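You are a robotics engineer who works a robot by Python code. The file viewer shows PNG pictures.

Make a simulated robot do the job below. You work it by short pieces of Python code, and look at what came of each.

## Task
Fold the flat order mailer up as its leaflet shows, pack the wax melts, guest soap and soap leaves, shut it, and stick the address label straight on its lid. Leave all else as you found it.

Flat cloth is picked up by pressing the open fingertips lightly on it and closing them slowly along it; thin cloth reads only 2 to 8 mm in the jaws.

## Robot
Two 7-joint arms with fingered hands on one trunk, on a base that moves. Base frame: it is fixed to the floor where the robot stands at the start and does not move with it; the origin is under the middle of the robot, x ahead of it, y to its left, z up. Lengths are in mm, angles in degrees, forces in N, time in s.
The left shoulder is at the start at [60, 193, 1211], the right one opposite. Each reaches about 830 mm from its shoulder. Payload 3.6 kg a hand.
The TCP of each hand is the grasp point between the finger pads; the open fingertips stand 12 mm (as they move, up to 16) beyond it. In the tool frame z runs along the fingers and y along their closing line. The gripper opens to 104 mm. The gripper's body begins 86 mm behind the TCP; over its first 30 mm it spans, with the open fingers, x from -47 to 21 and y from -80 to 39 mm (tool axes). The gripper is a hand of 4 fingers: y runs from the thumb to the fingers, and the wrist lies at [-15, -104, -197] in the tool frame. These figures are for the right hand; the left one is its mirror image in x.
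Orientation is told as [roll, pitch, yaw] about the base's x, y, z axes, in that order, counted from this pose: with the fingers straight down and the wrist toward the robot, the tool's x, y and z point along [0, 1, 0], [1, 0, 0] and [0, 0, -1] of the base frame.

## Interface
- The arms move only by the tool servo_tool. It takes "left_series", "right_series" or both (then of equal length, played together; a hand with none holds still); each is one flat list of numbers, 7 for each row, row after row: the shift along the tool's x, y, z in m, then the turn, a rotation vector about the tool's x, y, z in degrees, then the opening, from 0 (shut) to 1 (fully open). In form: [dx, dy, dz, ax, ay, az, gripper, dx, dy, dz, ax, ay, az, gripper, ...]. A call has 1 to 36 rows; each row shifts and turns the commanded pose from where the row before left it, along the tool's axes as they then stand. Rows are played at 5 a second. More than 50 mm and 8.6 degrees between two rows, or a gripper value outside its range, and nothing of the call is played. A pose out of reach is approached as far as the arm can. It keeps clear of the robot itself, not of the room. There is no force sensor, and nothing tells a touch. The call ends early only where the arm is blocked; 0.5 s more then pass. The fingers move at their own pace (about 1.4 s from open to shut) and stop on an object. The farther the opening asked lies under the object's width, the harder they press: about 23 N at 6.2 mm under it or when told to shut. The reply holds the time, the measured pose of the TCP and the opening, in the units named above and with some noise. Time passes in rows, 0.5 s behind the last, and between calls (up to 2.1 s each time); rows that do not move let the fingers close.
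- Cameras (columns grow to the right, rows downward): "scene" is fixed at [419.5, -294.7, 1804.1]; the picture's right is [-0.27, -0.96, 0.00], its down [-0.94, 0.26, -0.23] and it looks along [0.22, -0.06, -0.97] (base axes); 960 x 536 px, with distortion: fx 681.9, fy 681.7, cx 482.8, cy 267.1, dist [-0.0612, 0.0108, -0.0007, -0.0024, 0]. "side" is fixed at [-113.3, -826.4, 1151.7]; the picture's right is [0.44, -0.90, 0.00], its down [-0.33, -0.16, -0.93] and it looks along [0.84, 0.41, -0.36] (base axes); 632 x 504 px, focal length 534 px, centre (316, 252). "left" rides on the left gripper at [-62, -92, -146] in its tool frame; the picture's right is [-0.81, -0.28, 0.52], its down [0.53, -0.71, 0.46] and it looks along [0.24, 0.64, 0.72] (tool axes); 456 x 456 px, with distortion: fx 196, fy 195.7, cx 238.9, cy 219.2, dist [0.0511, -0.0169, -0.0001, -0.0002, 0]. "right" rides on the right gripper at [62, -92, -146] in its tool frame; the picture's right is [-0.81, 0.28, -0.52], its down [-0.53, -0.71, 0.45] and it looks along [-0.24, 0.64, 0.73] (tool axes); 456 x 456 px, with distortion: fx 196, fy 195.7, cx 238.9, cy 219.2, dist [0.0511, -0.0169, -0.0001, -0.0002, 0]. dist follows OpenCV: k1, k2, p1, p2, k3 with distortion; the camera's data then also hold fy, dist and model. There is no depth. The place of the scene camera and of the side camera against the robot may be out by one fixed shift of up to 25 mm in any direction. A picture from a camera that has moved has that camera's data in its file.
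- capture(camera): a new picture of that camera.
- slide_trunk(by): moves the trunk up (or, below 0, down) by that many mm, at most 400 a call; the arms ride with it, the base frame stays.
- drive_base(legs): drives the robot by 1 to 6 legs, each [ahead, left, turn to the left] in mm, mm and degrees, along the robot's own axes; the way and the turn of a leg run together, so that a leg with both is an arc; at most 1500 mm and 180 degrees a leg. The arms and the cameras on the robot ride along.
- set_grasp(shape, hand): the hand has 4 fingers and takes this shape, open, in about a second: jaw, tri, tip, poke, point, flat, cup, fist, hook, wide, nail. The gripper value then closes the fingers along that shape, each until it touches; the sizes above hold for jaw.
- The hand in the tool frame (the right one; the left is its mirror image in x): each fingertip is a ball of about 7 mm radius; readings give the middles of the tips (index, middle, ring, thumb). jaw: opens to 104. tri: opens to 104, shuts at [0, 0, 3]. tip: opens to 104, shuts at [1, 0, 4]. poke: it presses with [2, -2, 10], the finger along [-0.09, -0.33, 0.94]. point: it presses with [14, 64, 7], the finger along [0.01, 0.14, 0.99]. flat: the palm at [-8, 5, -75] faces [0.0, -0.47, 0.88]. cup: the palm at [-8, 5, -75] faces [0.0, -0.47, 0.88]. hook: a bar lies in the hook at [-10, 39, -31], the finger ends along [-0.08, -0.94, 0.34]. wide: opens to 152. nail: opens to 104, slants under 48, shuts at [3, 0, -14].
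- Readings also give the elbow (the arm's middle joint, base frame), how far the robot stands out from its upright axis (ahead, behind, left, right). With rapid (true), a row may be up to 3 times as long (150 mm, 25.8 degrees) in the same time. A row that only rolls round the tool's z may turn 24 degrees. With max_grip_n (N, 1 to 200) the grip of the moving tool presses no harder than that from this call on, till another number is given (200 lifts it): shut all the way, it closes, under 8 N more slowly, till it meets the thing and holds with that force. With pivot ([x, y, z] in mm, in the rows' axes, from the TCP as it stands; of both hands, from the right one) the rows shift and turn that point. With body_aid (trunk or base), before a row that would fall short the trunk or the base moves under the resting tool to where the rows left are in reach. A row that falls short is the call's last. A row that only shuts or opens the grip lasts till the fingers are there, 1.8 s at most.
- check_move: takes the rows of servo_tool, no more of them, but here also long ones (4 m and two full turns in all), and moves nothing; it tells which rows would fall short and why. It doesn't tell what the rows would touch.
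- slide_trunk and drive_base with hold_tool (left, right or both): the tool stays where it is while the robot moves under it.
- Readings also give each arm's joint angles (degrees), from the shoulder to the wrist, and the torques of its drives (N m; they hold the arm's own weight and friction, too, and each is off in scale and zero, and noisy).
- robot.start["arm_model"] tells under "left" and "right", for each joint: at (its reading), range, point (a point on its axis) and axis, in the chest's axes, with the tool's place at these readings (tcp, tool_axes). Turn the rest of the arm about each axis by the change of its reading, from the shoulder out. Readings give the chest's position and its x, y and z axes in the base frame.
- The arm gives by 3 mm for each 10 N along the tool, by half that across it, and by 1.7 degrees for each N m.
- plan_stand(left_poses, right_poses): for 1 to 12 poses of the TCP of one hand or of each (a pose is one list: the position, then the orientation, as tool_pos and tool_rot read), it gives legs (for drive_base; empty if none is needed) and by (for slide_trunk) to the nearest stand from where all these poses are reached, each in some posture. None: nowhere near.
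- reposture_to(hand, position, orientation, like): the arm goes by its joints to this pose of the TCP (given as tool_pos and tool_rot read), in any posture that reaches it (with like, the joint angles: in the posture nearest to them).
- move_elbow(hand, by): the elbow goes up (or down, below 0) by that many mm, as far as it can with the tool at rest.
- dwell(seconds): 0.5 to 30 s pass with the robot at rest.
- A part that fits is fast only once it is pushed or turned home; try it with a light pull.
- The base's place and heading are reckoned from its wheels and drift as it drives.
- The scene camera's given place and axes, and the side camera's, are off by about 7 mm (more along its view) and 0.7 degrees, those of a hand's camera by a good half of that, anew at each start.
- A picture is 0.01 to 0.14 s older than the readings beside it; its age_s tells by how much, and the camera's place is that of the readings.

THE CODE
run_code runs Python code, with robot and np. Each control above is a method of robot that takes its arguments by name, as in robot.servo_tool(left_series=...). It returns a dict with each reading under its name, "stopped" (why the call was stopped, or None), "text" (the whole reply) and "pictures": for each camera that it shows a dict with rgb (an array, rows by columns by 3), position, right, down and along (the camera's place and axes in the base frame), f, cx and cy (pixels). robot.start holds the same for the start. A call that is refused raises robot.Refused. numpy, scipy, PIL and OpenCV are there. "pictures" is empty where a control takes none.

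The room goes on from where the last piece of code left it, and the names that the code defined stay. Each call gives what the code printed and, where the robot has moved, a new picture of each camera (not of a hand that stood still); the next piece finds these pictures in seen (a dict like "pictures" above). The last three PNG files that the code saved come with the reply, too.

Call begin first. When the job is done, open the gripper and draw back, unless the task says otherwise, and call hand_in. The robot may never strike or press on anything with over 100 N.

Request:
begin()

```text
The code runs in /workdir/runs/start0.
time_s: 0.0
left_tool_pos: [480.6, -60.7, 1004.3]
left_tool_rot: [0.1, 0.0, 0.0]
left_gripper_width: 103.6
left_shape: jaw
left_fingertips: [[-7.2, 58.1, 3.8], [11.0, 59.8, 4.1], [28.5, 60.2, -0.1], [-0.5, -59.1, 1.6]]
left_joint angles: [83.1, 6.6, -60.1, 108.9, 24.1, -112.7, 67.5]
left_joint torques: [13.05, -3.18, 5.2, 1.48, -0.34, 0.2, -0.06]
left_elbow: [334.5, 205.8, 1057.6]
right_tool_pos: [334.9, -443.0, 1054.9]
right_tool_rot: [0.0, -0.1, 0.0]
right_gripper_width: 103.5
right_shape: jaw
right_fingertips: [[5.1, 58.2, 2.8], [-10.3, 59.2, 3.6], [-27.7, 59.1, 0.2], [0.4, -59.4, 2.4]]
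right_joint angles: [33.2, 146.1, -50.8, 127.7, 18.1, 10.0, 103.9]
right_joint torques: [5.08, 15.72, 4.52, -3.23, 0.12, -0.07, 0.05]
right_elbow: [41.1, -383.0, 1459.7]
trunk travel left (down, up): [-442.0, 94.0]
robot x, y, heading: [0.6, 0.5, 0.2]
stands out: [557.0, 260.0, 273.0, 522.0]
chest position: [41.6, 0.0, 1218.5]
chest axes: [[0.912, 0.0, -0.4102], [0.0, 1.0, 0.0], [0.4102, 0.0, 0.912]]
at 0 s; pictures: scene, right, left, side
```

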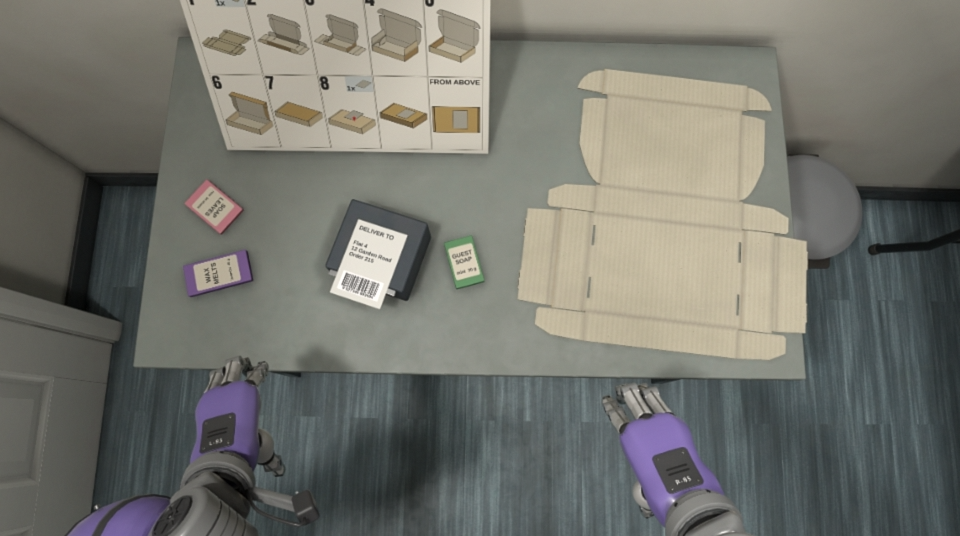

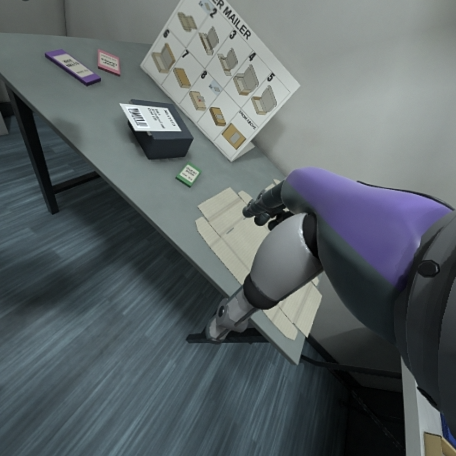

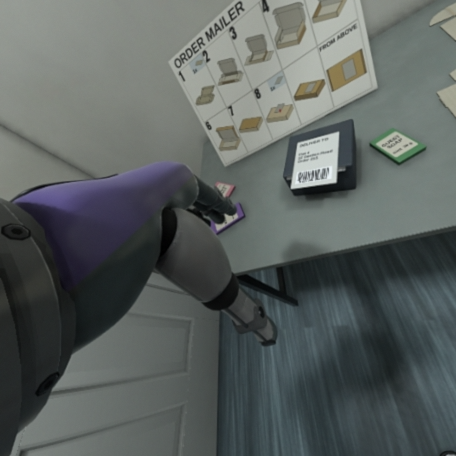

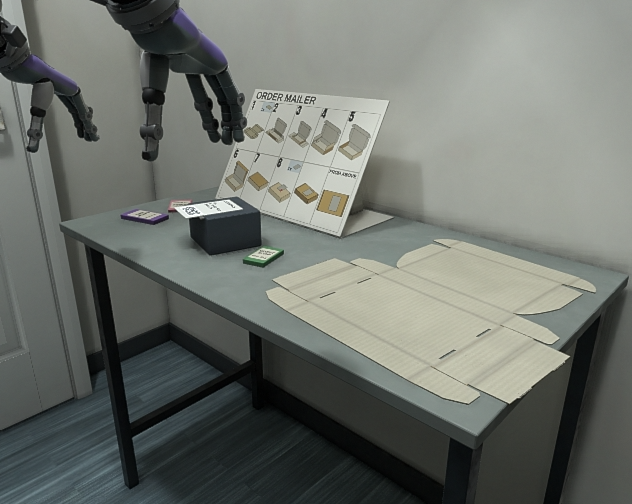

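```python
import numpy as np, cv2, json, time
from PIL import Image
st=robot.start
print(st.keys())
for k,v in st['pictures'].items():
    print(k,{a:(b if a!='rgb' else b.shape) for a,b in v.items()})
print(json.dumps(st['arm_model'],default=str))
def crop(img,box,s,name):
    im=Image.fromarray(img).crop(box); im=im.resize((int(im.width*s),int(im.height*s)),Image.LANCZOS); im.save(name)
crop(st['pictures']['scene']['rgb'],(170,0,510,170),4.5,'a.png')
crop(st['pictures']['scene']['rgb'],(500,50,830,380),3.5,'b.png')
crop(st['pictures']['side']['rgb'],(200,80,400,245),6,'c.png')
```

```text
dict_keys(['stopped', 'text', 'time_s', 'left_tool_pos', 'left_tool_rot', 'left_gripper_width', 'left_shape', 'left_fingertips', 'left_joint angles', 'left_joint torques', 'left_elbow', 'right_tool_pos', 'right_tool_rot', 'right_gripper_width', 'right_shape', 'right_fingertips', 'right_joint angles', 'right_joint torques', 'right_elbow', 'trunk travel left (down, up)', 'robot x, y, heading', 'stands out', 'chest position', 'chest axes', 'pictures', 'arm_model'])
scene {'position': array([ 419.5, -294.7, 1804.1]), 'right': array([-0.2701, -0.9628,  0.    ]), 'down': array([-0.9377,  0.263 , -0.2272]), 'along': array([ 0.2188, -0.0614, -0.9738]), 'f': 681.9, 'cx': 482.8, 'cy': 267.1, 'fy': 681.7, 'dist': array([-0.0612,  0.0108, -0.0007, -0.0024,  0.    ]), 'model': 'radial', 'age_s': 0.022, 'rgb': (536, 960, 3)}
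right {'position': array([ 242.8, -381.9, 1202.4]), 'right': array([ 0.2724, -0.8108,  0.518 ]), 'down': array([-0.7137, -0.5313, -0.4564]), 'along': array([ 0.6452, -0.2454, -0.7235]), 'f': 196.0, 'cx': 238.9, 'cy': 219.2, 'fy': 195.7, 'dist': array([ 0.0511, -0.0169, -0.0001, -0.0002,  0.    ]), 'model': 'radial', 'age_s': 0.037, 'rgb': (456, 456, 3)}
left {'position': array([ 388.4, -124. , 1150.7]), 'right': array([-0.2746, -0.8101, -0.518 ]), 'down': array([-0.7131,  0.5329, -0.4556]), 'along': array([ 0.6452,  0.2442, -0.724 ]), 'f': 196.0, 'cx': 238.9, 'cy': 219.2, 'fy': 195.7, 'dist': array([ 0.0511, -0.0169, -0.0001, -0.0002,  0.    ]), 'model': 'radial', 'age_s': 0.046, 'rgb': (456, 456, 3)}
side {'position': array([-113.3, -826.4, 1151.7]), 'right': array([ 0.4434, -0.8963,  0.    ]), 'down': array([-0.3254, -0.161 , -0.9318]), 'along': array([ 0.8352,  0.4131, -0.3631]), 'f': 533.8, 'cx': 316.0, 'cy': 252.0, 'age_s': 0.029, 'rgb': (504, 632, 3)}
{"left": {"at": [83.1, 6.65, -60.07, 108.89, 24.11, -112.73, 67.47], "range": [[-66.0, 170.0], [-23.0, 147.0], [-147.0, 147.0], [2.0, 144.0], [-164.0, 164.0], [-115.0, 115.0], [-172.0, 172.0]], "point": [[20.0, 124.6, 0.0], [20.0, 192.6, 0.0], [112.3, 203.4, -11.2], [332.3, 203.6, -23.1], [345.5, 120.2, 23.9], [312.5, -46.7, 121.0], [360.7, -46.7, 94.5]], "axis": [[0.0, -1.0, 0.0], [0.1201, 0.0, 0.9928], [-0.9861, -0.1158, 0.1192], [-0.0467, -0.4955, -0.8673], [0.1683, 0.852, -0.4958], [-0.4448, -0.3832, -0.8095], [-0.8764, 0.0, 0.4816]], "slides": [false, false, false, false, false, false, false], "tcp": [488.7, -61.7, -16.1], "tool_axes": [[-0.0001, 1.0, 0.0], [0.912, 0.0001, 0.4101], [0.4101, 0.0, -0.912]]}, "right": {"at": [33.18, 146.12, -50.78, 127.69, 18.08, 9.97, 103.91], "range": [[-66.0, 170.0], [-23.0, 147.0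], [-147.0, 147.0], [2.0, 144.0], [-164.0, 164.0], [-115.0, 115.0], [-172.0, 172.0]], "point": [[20.0, -124.6, 0.0], [20.0, -192.6, 0.0], [-22.5, -244.8, 65.0], [-99.4, -385.3, 216.3], [-14.9, -425.1, 191.8], [158.2, -458.1, 106.2], [206.4, -458.1, 79.8]], "axis": [[0.0, -1.0, 0.0], [-0.8369, 0.0, -0.5473], [-0.4544, -0.5574, 0.6948], [0.4555, 0.525, 0.719], [0.8836, -0.1682, -0.437], [0.4667, 0.2401, 0.8512], [0.8769, -0.0002, -0.4807]], "slides": [false, false, false, false, false, false, false], "tcp": [334.5, -443.1, -30.6], "tool_axes": [[0.0003, 1.0, 0.0002], [0.9116, -0.0004, 0.411], [0.411, 0.0, -0.9116]]}}
at 0 s; pictures: a.png, b.png, c.png
```

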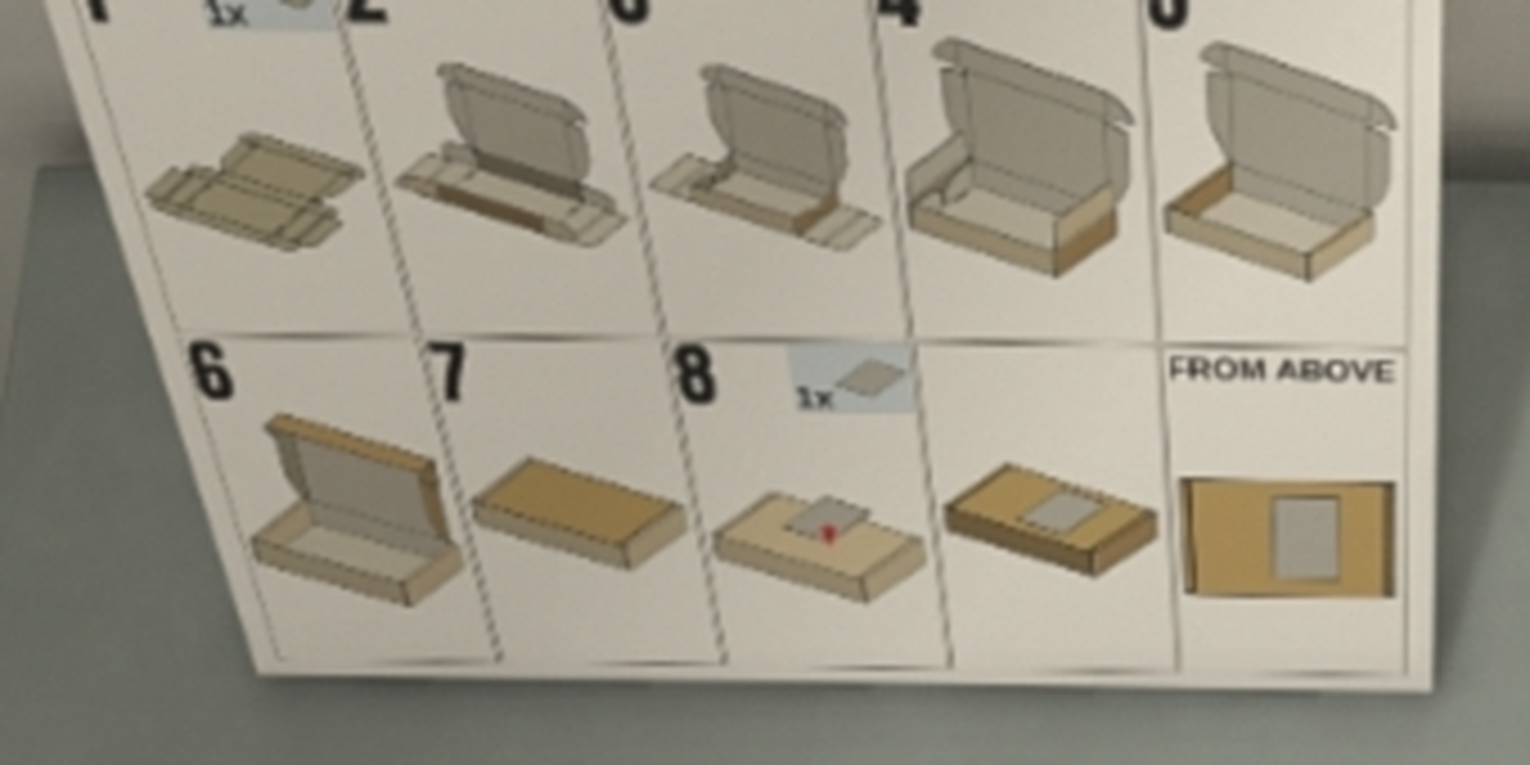

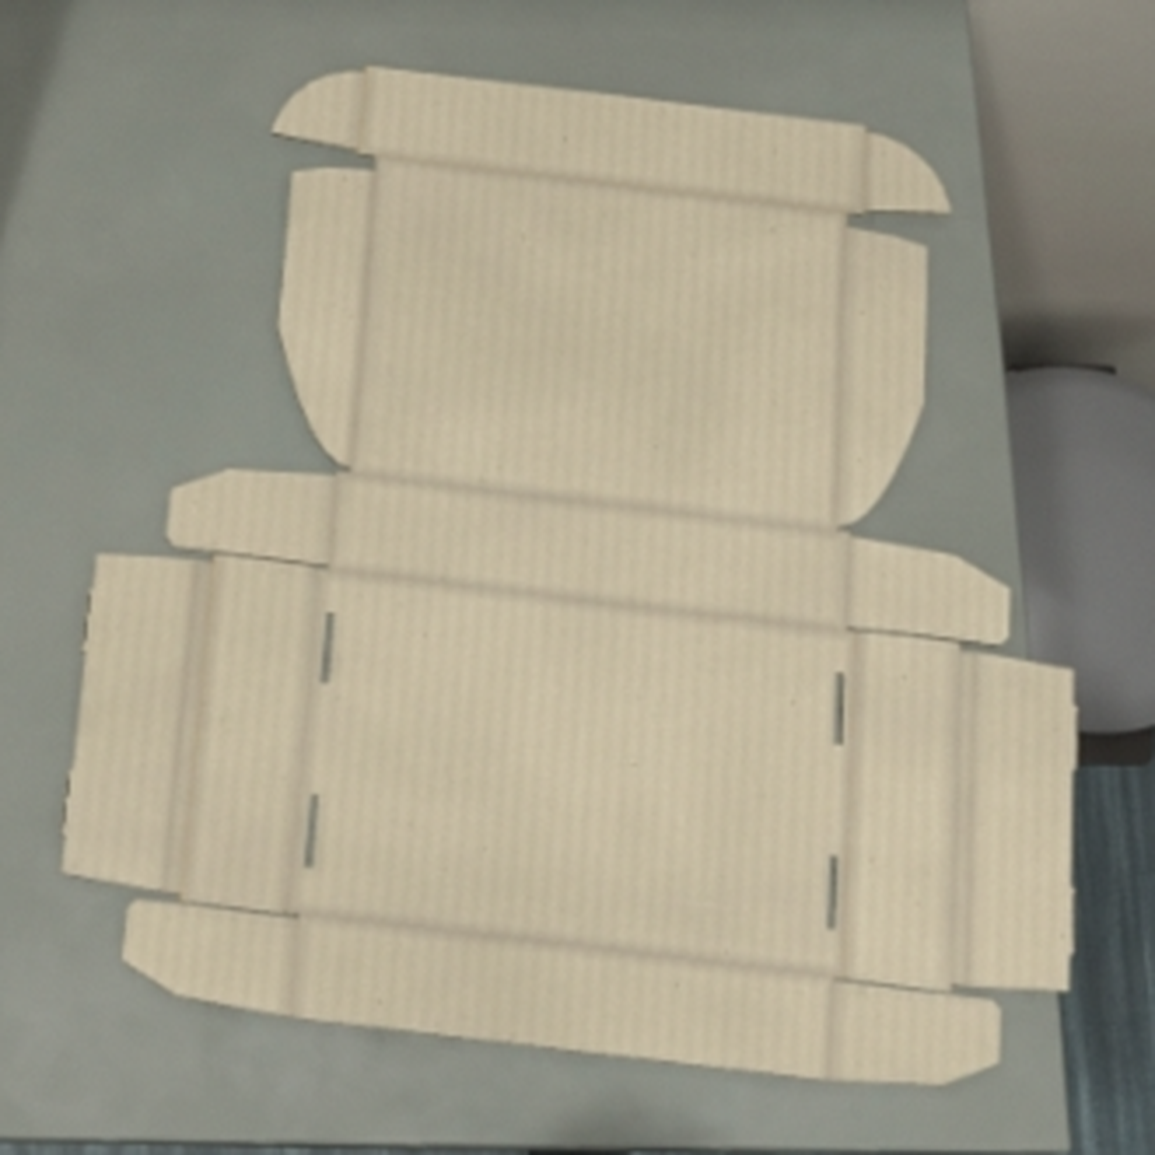

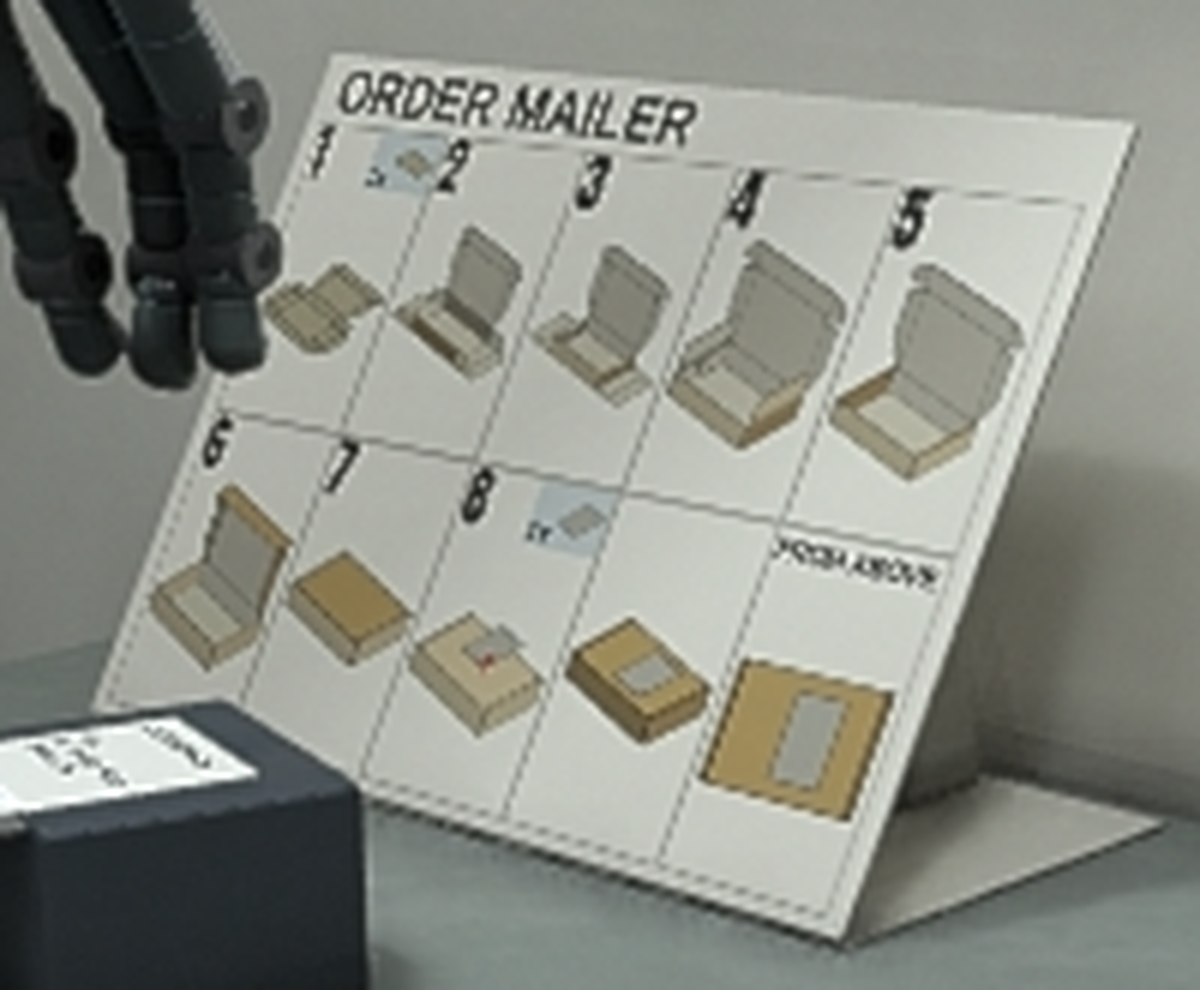

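```python
from scipy.spatial.transform import Rotation as Rot
from scipy.optimize import least_squares
np.set_printoptions(precision=1,suppress=True,linewidth=170)
def KD(c):
    K=np.array([[c['f'],0,c['cx']],[0,c.get('fy',c['f']),c['cy']],[0,0,1.]])
    return K,np.array(c.get('dist',np.zeros(5)),float)
def camR(c):
    M=np.array([c['right'],c['down'],c['along']],float)
    u,s,vt=np.linalg.svd(M); return u@vt
def ray(c,uv):
    K,D=KD(c)
    p=cv2.undistortPointsIter(np.array(uv,float).reshape(-1,1,2),K,D,None,None,(3,50,1e-9)).reshape(-1,2)
    d=np.c_[p,np.ones(len(p))]@camR(c)
    return d/np.linalg.norm(d,axis=1,keepdims=True)
def proj(c,P):
    K,D=KD(c)
    Q=(np.array(P,float).reshape(-1,3)-c['position'])@camR(c).T
    return cv2.projectPoints(Q,np.zeros(3),np.zeros(3),K,D)[0].reshape(-1,2)
def onz(c,uv,z):
    d=ray(c,uv); t=(z-c['position'][2])/d[:,2]
    return c['position']+d*t[:,None]
def tri(obs):
    A=np.zeros((3,3));b=np.zeros(3)
    for c,uv in obs:
        d=ray(c,uv)[0];M=np.eye(3)-np.outer(d,d);A+=M;b+=M@c['position']
    P=np.linalg.solve(A,b)
    return P,[round(float(np.linalg.norm(np.cross(ray(c,uv)[0],P-c['position']))),1) for c,uv in obs]
S0=st['pictures']['scene'];D0=st['pictures']['side']
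pairs={'tabFL':((135,366),(60,224)),'tabFR':((805,378),(477,435)),'tabBR':((776,47),(629,274)),
'slotLb':((594,235),(357,281)),'slotLf':((589,287),(327,295)),'slotRb':((740,252),(484,333)),'slotRf':((738,305),(447,354)),'leafR':((489,153),(341,237))}
for k,(a,b) in pairs.items(): print(k,*tri([(S0,a),(D0,b)]))
crop(D0['rgb'],(250,220,632,450),4,'a.png')
crop(S0['rgb'],(170,170,500,320),4.5,'b.png')
crop(D0['rgb'],(100,180,300,280),7,'c.png')
```

```text
tabFL [645.4 187.4 778.4] [2.3, 2.3]
tabFR [ 351.6 -779.9  782.4] [1.2, 1.2]
tabBR [ 881.8 -938.4  784.3] [3.1, 3.1]
slotLb [ 647.3 -533.3  785.7] [6.6, 6.6]
slotLf [ 574.3 -506.4  783.9] [0.7, 0.7]
slotRb [ 562.6 -750.2  784.4] [1.9, 1.9]
slotRf [ 484.7 -717.6  785.7] [1.5, 1.5]
leafR [ 825.6 -418.9  786.2] [0.2, 0.2]
at 0 s; pictures: a.png, b.png, c.png
```

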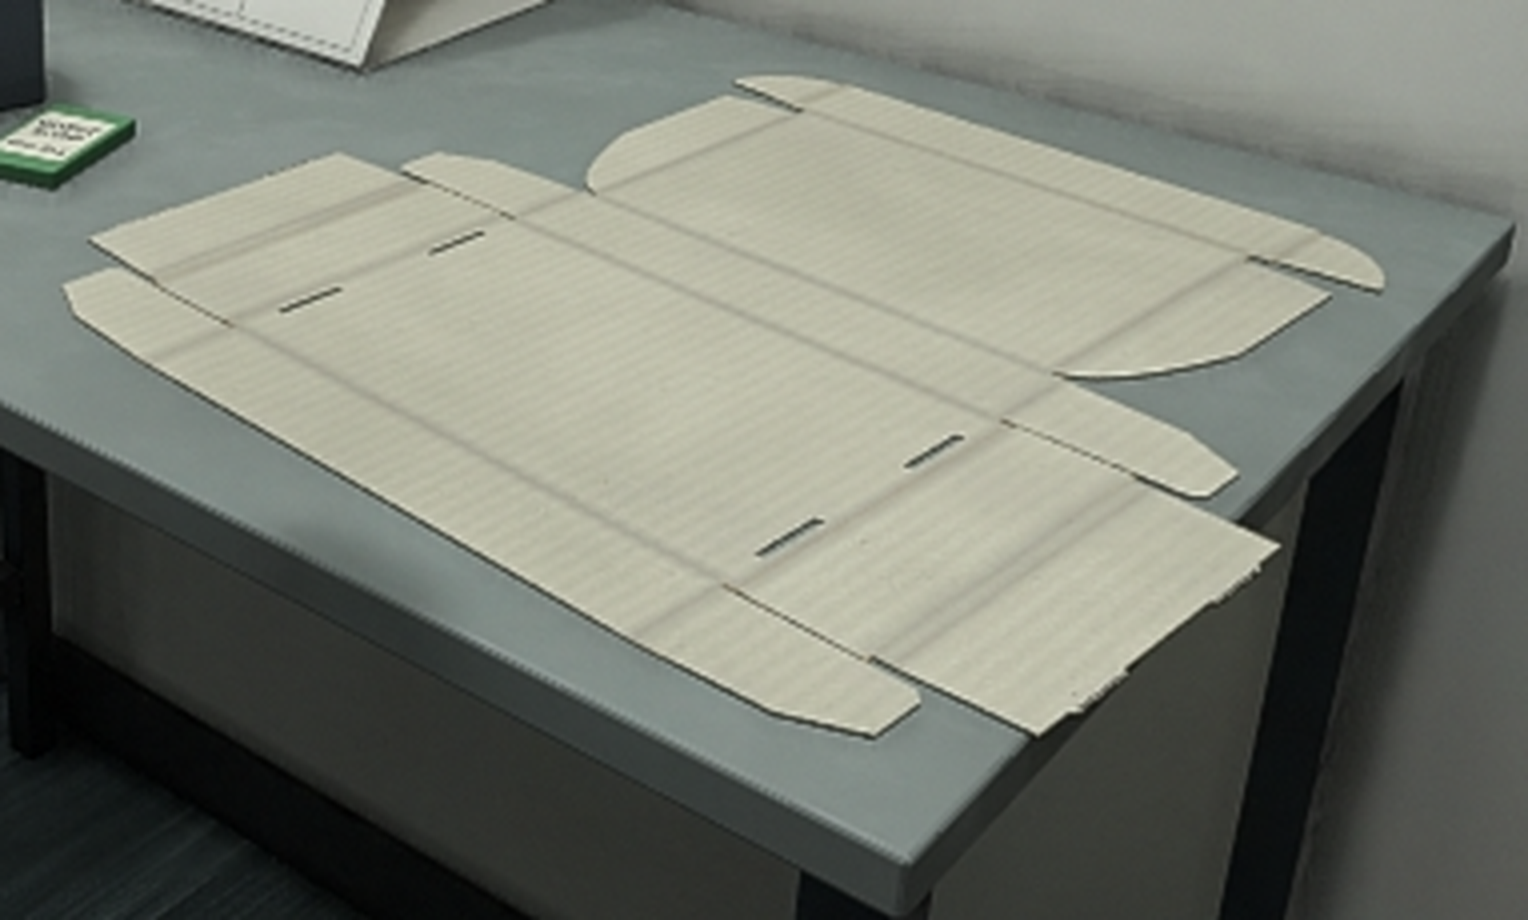

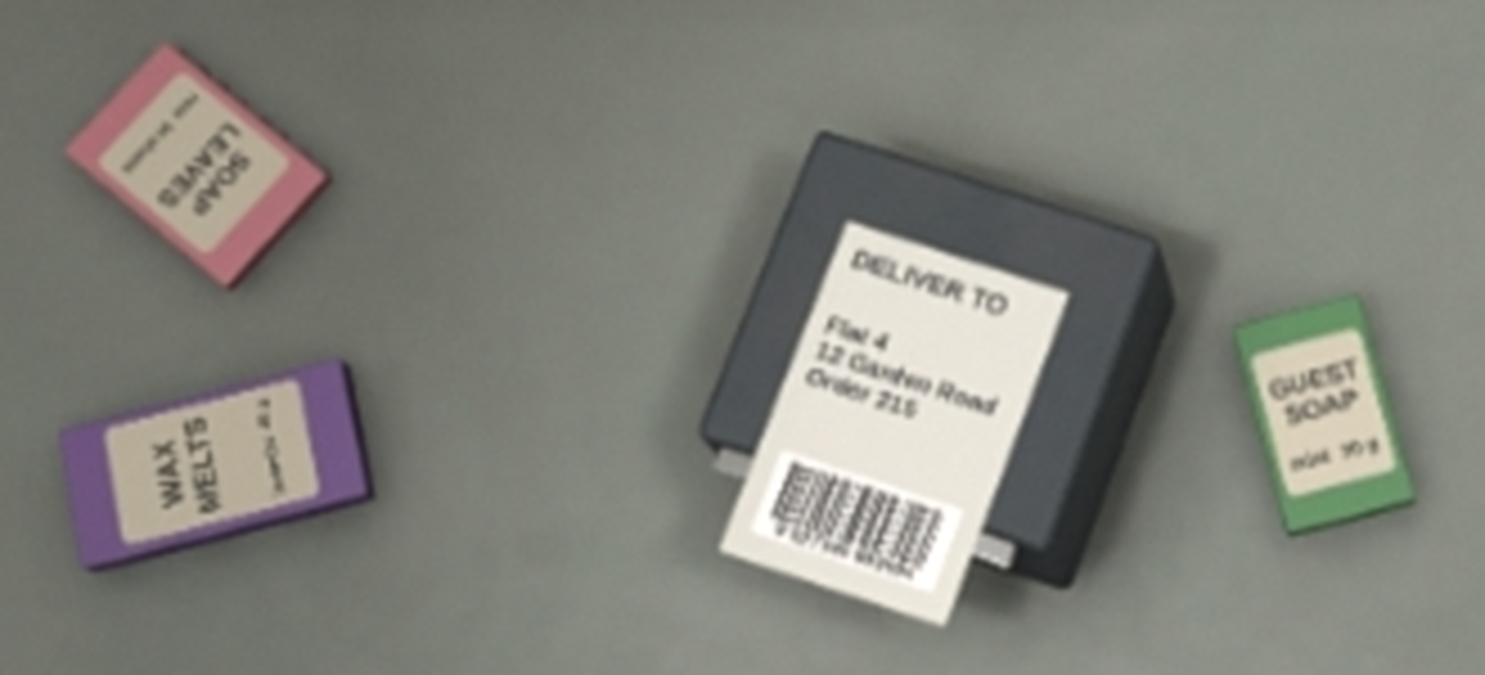

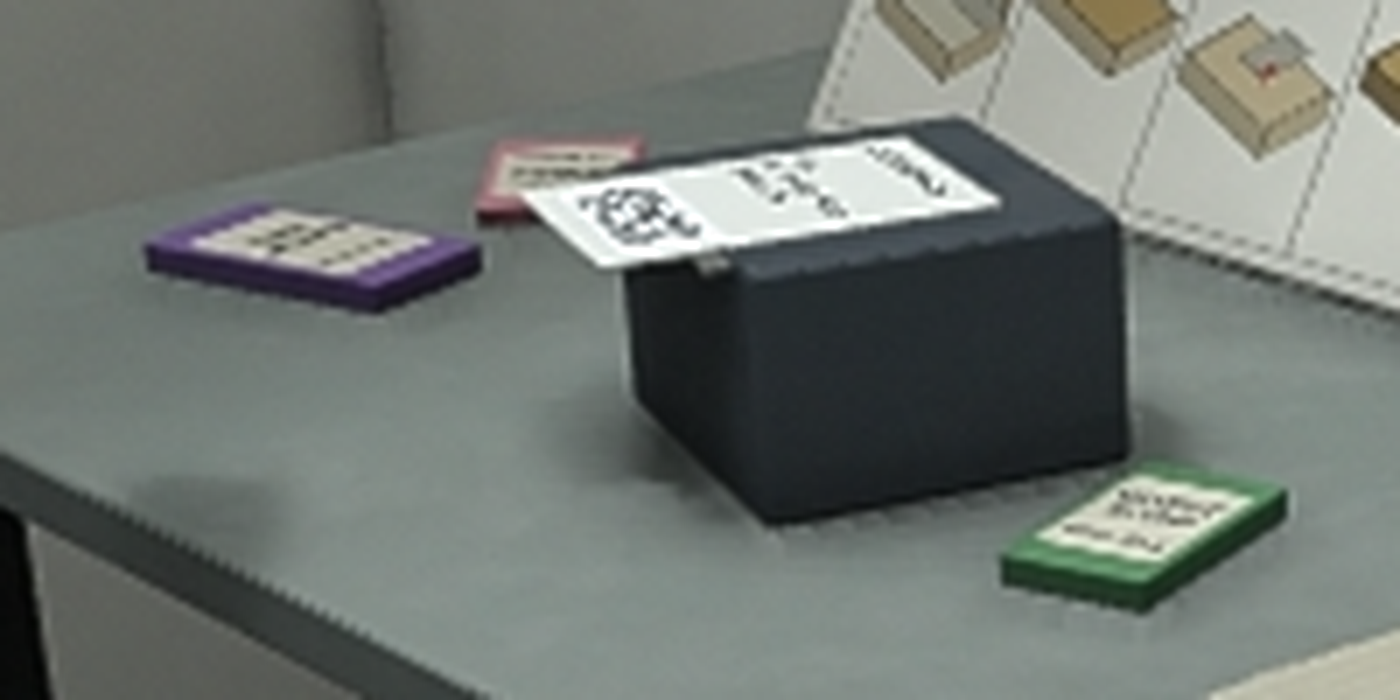

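```python
def rectify(c,O,ex,ey,xr,yr,s,grid=20,name=None):
    # picture: columns along ex, rows along -ey
    xs=np.arange(xr[0],xr[1],1/s); ys=np.arange(yr[1],yr[0],-1/s)
    X,Y=np.meshgrid(xs,ys)
    P=np.array(O)+X[...,None]*np.array(ex)+Y[...,None]*np.array(ey)
    Q=(P-c['position'])@camR(c).T
    K,D=KD(c)
    x=Q[...,0]/Q[...,2];y=Q[...,1]/Q[...,2];r2=x*x+y*y
    k=1+D[0]*r2+D[1]*r2*r2
    xd=x*k+2*D[2]*x*y+D[3]*(r2+2*x*x); yd=y*k+D[2]*(r2+2*y*y)+2*D[3]*x*y
    u=(K[0,0]*xd+K[0,2]).astype(np.float32);v=(K[1,1]*yd+K[1,2]).astype(np.float32)
    u[(Q[...,2]<0)|(r2>3.5)]=-10
    im=cv2.remap(c['rgb'],u,v,cv2.INTER_CUBIC)
    if grid:
        ov=im.copy()
        for g in np.arange(np.ceil(xr[0]/grid)*grid,xr[1],grid):
            p=int(round((g-xr[0])*s)); cv2.line(ov,(p,0),(p,im.shape[0]),(0,0,255),1)
        for g in np.arange(np.ceil(yr[0]/grid)*grid,yr[1],grid):
            p=int(round((yr[1]-g)*s)); cv2.line(ov,(0,p),(im.shape[1],p),(0,0,255),1)
        im=cv2.addWeighted(ov,0.2,im,0.8,0)
        for g in np.arange(np.ceil(xr[0]/grid)*grid,xr[1],grid):
            p=int(round((g-xr[0])*s)); cv2.putText(im,str(int(g)),(p-10,12),0,0.4,(255,255,0),1)
        for g in np.arange(np.ceil(yr[0]/grid)*grid,yr[1],grid):
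            p=int(round((yr[1]-g)*s)); cv2.putText(im,str(int(g)),(0,p+4),0,0.4,(255,255,0),1)
    if name: Image.fromarray(im).save(name)
    return im
sl=onz(S0,[(593.6,235.2),(589,287.4),(740,252.2),(738,304.8)],785)
print(sl)
O=sl.mean(0); ex=(sl[2]+sl[3]-sl[0]-sl[1]); ex/=np.linalg.norm(ex); ey=np.cross([0,0,1],ex)
print(O,ex*100,np.degrees(np.arctan2(ey[1],ey[0])))
_=rectify(S0,O,ex,ey,(-260,260),(-170,380),2.5,20,'a.png')
_=rectify(D0,O,ex,ey,(-260,260),(-170,380),2.5,20,'b.png')
```

```text
[[ 650.9 -538.7  785. ]
 [ 573.9 -506.6  785. ]
 [ 562.9 -751.8  785. ]
 [ 485.6 -719.5  785. ]]
[ 568.3 -629.1  785. ] [-38.2 -92.4  -0. ] -22.487087225857906
at 0 s; pictures: a.png, b.png
```

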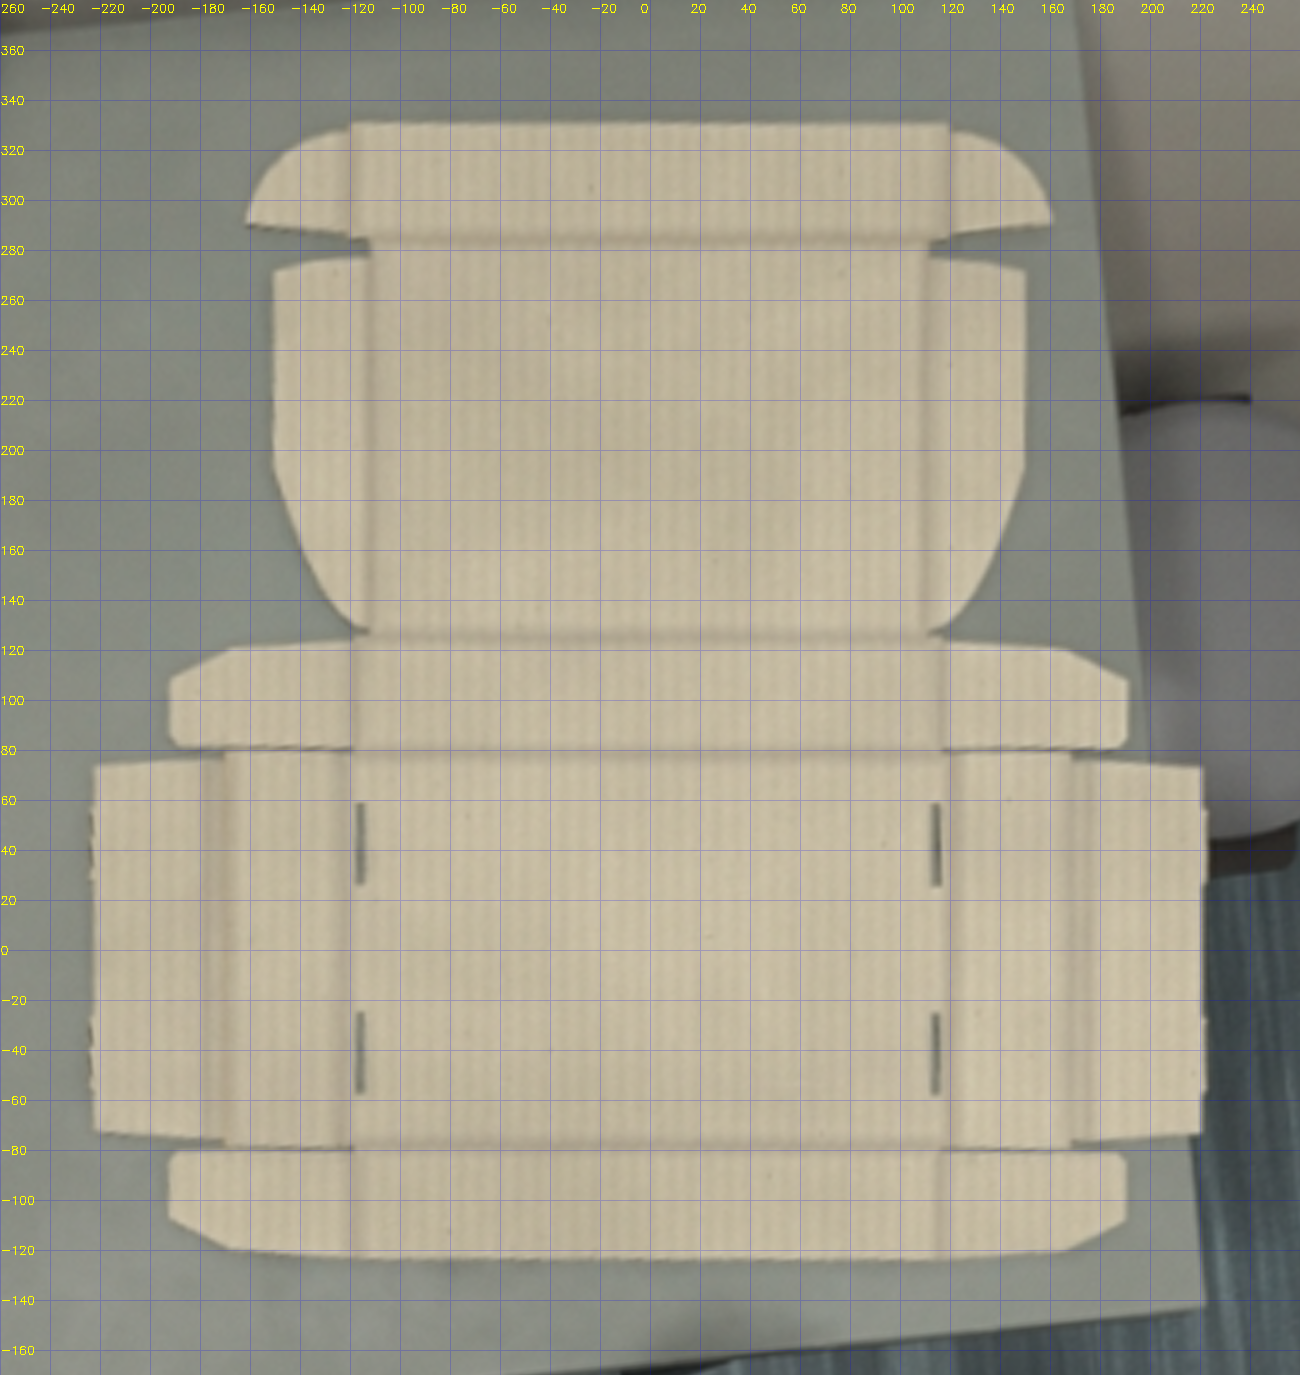

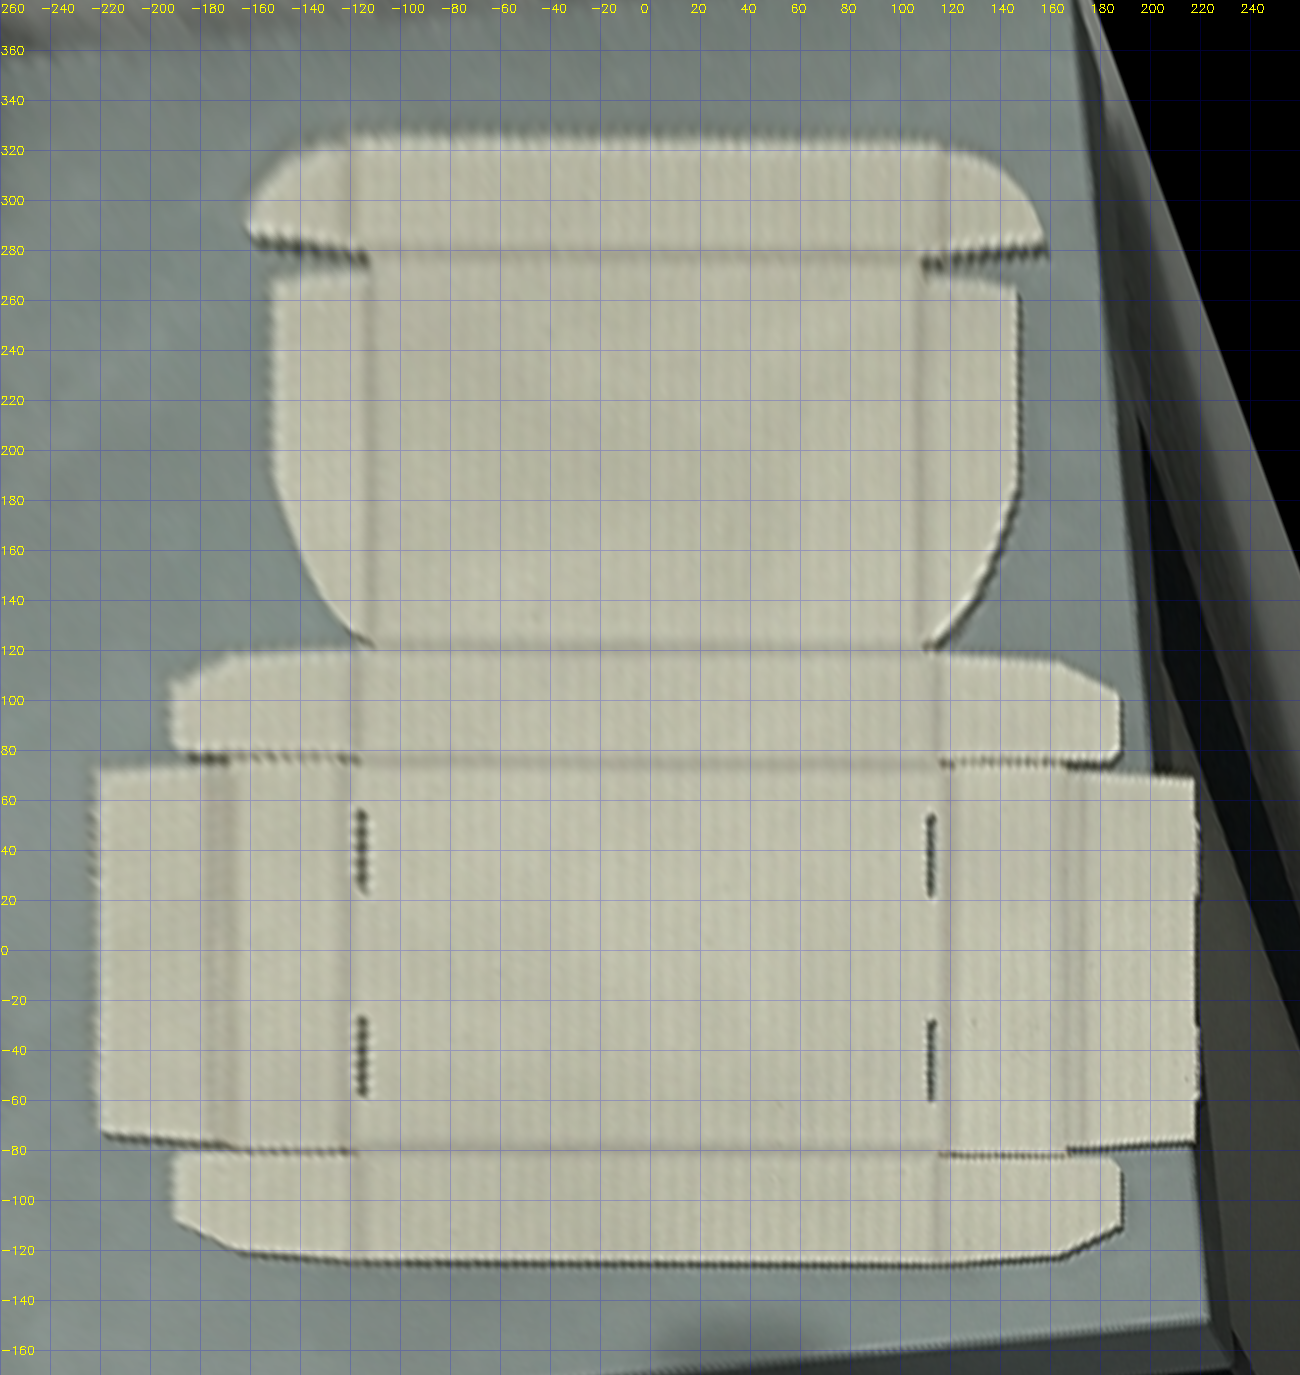

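```python
R0=np.array([[0,1,0],[1,0,0],[0,0,-1.]]).T
def Rt(rpy): return Rot.from_euler('xyz',rpy,degrees=True).as_matrix()@R0
def rpy(R): return Rot.from_matrix(R@R0.T).as_euler('xyz',degrees=True)
def rv(axis,deg):
    a=np.array(axis,float); return Rot.from_rotvec(a/np.linalg.norm(a)*np.radians(deg)).as_matrix()
LAST={'r':st}
CMD={h:{'p':np.array(st[h+'_tool_pos'],float),'R':Rt(st[h+'_tool_rot']),'g':1.0} for h in('left','right')}
def meas(h,r=None):
    r=r or LAST['r']; return np.array(r[h+'_tool_pos'],float),Rt(r[h+'_tool_rot'])
def tips(h,r=None):
    r=r or LAST['r']; p,R=meas(h,r); return p+np.array(r[h+'_fingertips'])@R.T
def sync(h):
    CMD[h]['p'],CMD[h]['R']=meas(h)
def upd(r):
    if 'left_tool_pos' in r: LAST['r']=r
    return r
def rows_from(h,poses):
    p,R=CMD[h]['p'],CMD[h]['R'];out=[]
    for q,Q,g in poses:
        d=R.T@(np.array(q)-p)/1000; a=np.degrees(Rot.from_matrix(R.T@Q).as_rotvec())
        out.append([*map(float,d),*map(float,a),float(g)]); p,R=np.array(q,float),Q
    return out
def interp(a,b,n):
    (p,R,g),(q,Q,k)=a,b; w=Rot.from_matrix(R.T@Q).as_rotvec()
    return [(p+(q-p)*t,R@Rot.from_rotvec(w*t).as_matrix(),g+(k-g)*t) for t in np.arange(1,n+1)/n]
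def nsteps(a,b,v,w):
    return max(1,int(np.ceil(np.linalg.norm(b[0]-a[0])/v-1e-6)),int(np.ceil(np.degrees(Rot.from_matrix(a[1].T@b[1]).magnitude())/w-1e-6)))
def cur(h): return (CMD[h]['p'].copy(),CMD[h]['R'].copy(),CMD[h]['g'])
def play(left=None,right=None,**kw):
    seq={h:s for h,s in(('left',left),('right',right)) if s}
    n=len(next(iter(seq.values())))
    for i in range(0,n,36):
        args={h+'_series':[x for row in rows_from(h,s[i:i+36]) for x in row] for h,s in seq.items()}
        r=upd(robot.servo_tool(**args,**kw))
        for h,s in seq.items():
            q,Q,g=s[i:i+36][-1]; CMD[h].update(p=np.array(q,float),R=Q,g=g)
        if r['stopped']:
            print('STOPPED:',r['stopped'])
            for h in seq: sync(h)
            return r
    return r
r=play(right=interp(cur('right'),(CMD['right']['p']+[20,0,-20],CMD['right']['R'],0.0),4))
print(r['text']); print(CMD['right']['p'])
print(r['pictures'].keys())
```

```text
time_s: 1.3
left_tool_pos: [480.5, -60.8, 1004.4]
left_tool_rot: [0.1, 0.0, 0.0]
left_gripper_width: 103.6
left_shape: jaw
left_fingertips: [[-7.2, 58.1, 3.8], [11.0, 59.8, 4.1], [28.5, 60.2, -0.1], [-0.5, -59.1, 1.6]]
left_joint angles: [83.1, 6.6, -60.1, 108.9, 24.1, -112.7, 67.5]
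left_joint torques: [13.02, -3.01, 4.85, 1.71, -0.3, 0.21, -0.09]
left_elbow: [334.5, 205.8, 1057.6]
right_tool_pos: [354.0, -443.2, 1035.5]
right_tool_rot: [0.0, 0.0, 0.0]
right_gripper_width: 52.9
right_shape: jaw
right_fingertips: [[6.2, 33.6, 5.0], [-11.6, 32.5, 4.3], [-27.1, 33.2, -0.4], [0.5, -33.4, 2.2]]
right_joint angles: [29.1, 141.8, -47.2, 125.6, 18.5, 6.4, 103.9]
right_joint torques: [6.19, 16.19, 5.03, -2.8, -0.02, -0.13, 0.01]
right_elbow: [61.6, -402.6, 1442.9]
right joints allow a turn about the tool's z of: [180.0, -350.0]
trunk travel left (down, up): [-442.0, 94.0]
robot x, y, heading: [0.6, 0.5, 0.2]
stands out: [557.0, 260.0, 273.0, 525.0]
chest position: [41.5, 0.0, 1218.5]
chest axes: [[0.912, 0.0, -0.4101], [0.0, 1.0, 0.0], [0.4101, 0.0, 0.912]]
[ 354.9 -443.  1034.9]
dict_keys([])
at 1 s; pictures: scene, right, side
```

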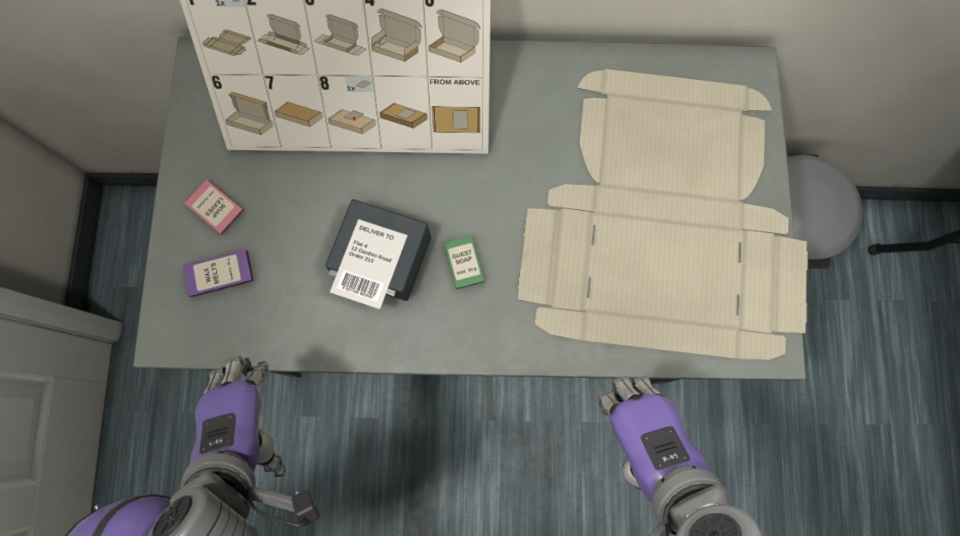

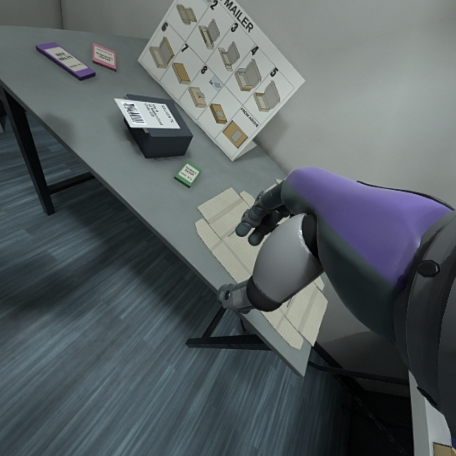

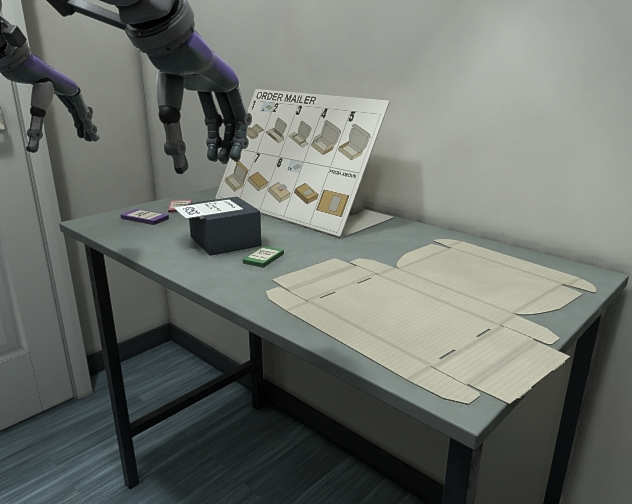

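```python
def snap(*cams):
    out={}
    for c in cams:
        r=upd(robot.capture(camera=c)); out[c]=r['pictures'][c]
    return out
def go(h,p=None,R=None,g=None,v=25,w=7,**kw):
    a=cur(h); b=(a[0] if p is None else np.array(p,float),a[1] if R is None else R,a[2] if g is None else g)
    return play(**{h:interp(a,b,nsteps(a,b,v,w))},**kw)
def grip(h,g,**kw):
    a=cur(h); return play(**{h:[(a[0],a[1],g)]},**kw)
def shape(h,s):
    r=upd(robot.set_grasp(shape=s,hand=h)); CMD[h]['g']=1.0; return r
def chk(h,poses):
    return robot.check_move(**{h+'_series':[x for row in rows_from(h,poses) for x in row]})
print(chk('right',[(np.array([240,-640,960.]),Rt([0,0,-64]),0)])['text'])
r=go('right',[240,-640,960],Rt([0,0,-64]))
print(r['text'])
```

```text
every row is in reach
right fingertips at the last pose, as now bent (base frame): [[247.0, -643.0, 955.0], [232.0, -651.0, 956.0], [219.0, -659.0, 959.0], [233.0, -627.0, 957.0]]
time_s: 5.3
left_tool_pos: [480.6, -61.0, 1004.4]
left_tool_rot: [0.1, 0.0, 0.0]
left_gripper_width: 103.6
left_shape: jaw
left_fingertips: [[-7.2, 58.1, 3.8], [11.0, 59.8, 4.1], [28.5, 60.2, -0.1], [-0.5, -59.1, 1.6]]
left_joint angles: [83.3, 6.6, -60.0, 109.0, 24.2, -112.9, 67.5]
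left_joint torques: [13.01, -3.07, 4.56, 1.64, -0.37, 0.21, -0.1]
left_elbow: [339.5, 201.3, 1059.7]
right_tool_pos: [240.0, -640.1, 958.7]
right_tool_rot: [0.0, -0.1, -64.1]
right_gripper_width: 0.1
right_shape: jaw
right_fingertips: [[7.4, 3.4, 3.5], [-10.6, 0.4, 2.6], [-26.5, 3.6, 0.0], [-0.2, -2.2, 0.2]]
right_joint angles: [31.0, 130.5, -68.4, 112.4, 38.3, -19.2, 120.9]
right_joint torques: [4.28, 21.51, 4.33, -3.18, -0.25, -0.28, 0.07]
right_elbow: [49.6, -447.0, 1389.4]
right joints allow a turn about the tool's z of: [160.0, -160.0]
trunk travel left (down, up): [-442.0, 94.0]
robot x, y, heading: [0.6, 0.5, 0.2]
stands out: [557.0, 260.0, 273.0, 692.0]
chest position: [41.3, -0.5, 1219.5]
chest axes: [[0.9113, 0.0001, -0.4117], [0.0, 1.0, 0.0002], [0.4117, -0.0002, 0.9113]]
at 5 s; pictures: scene, right, side
```

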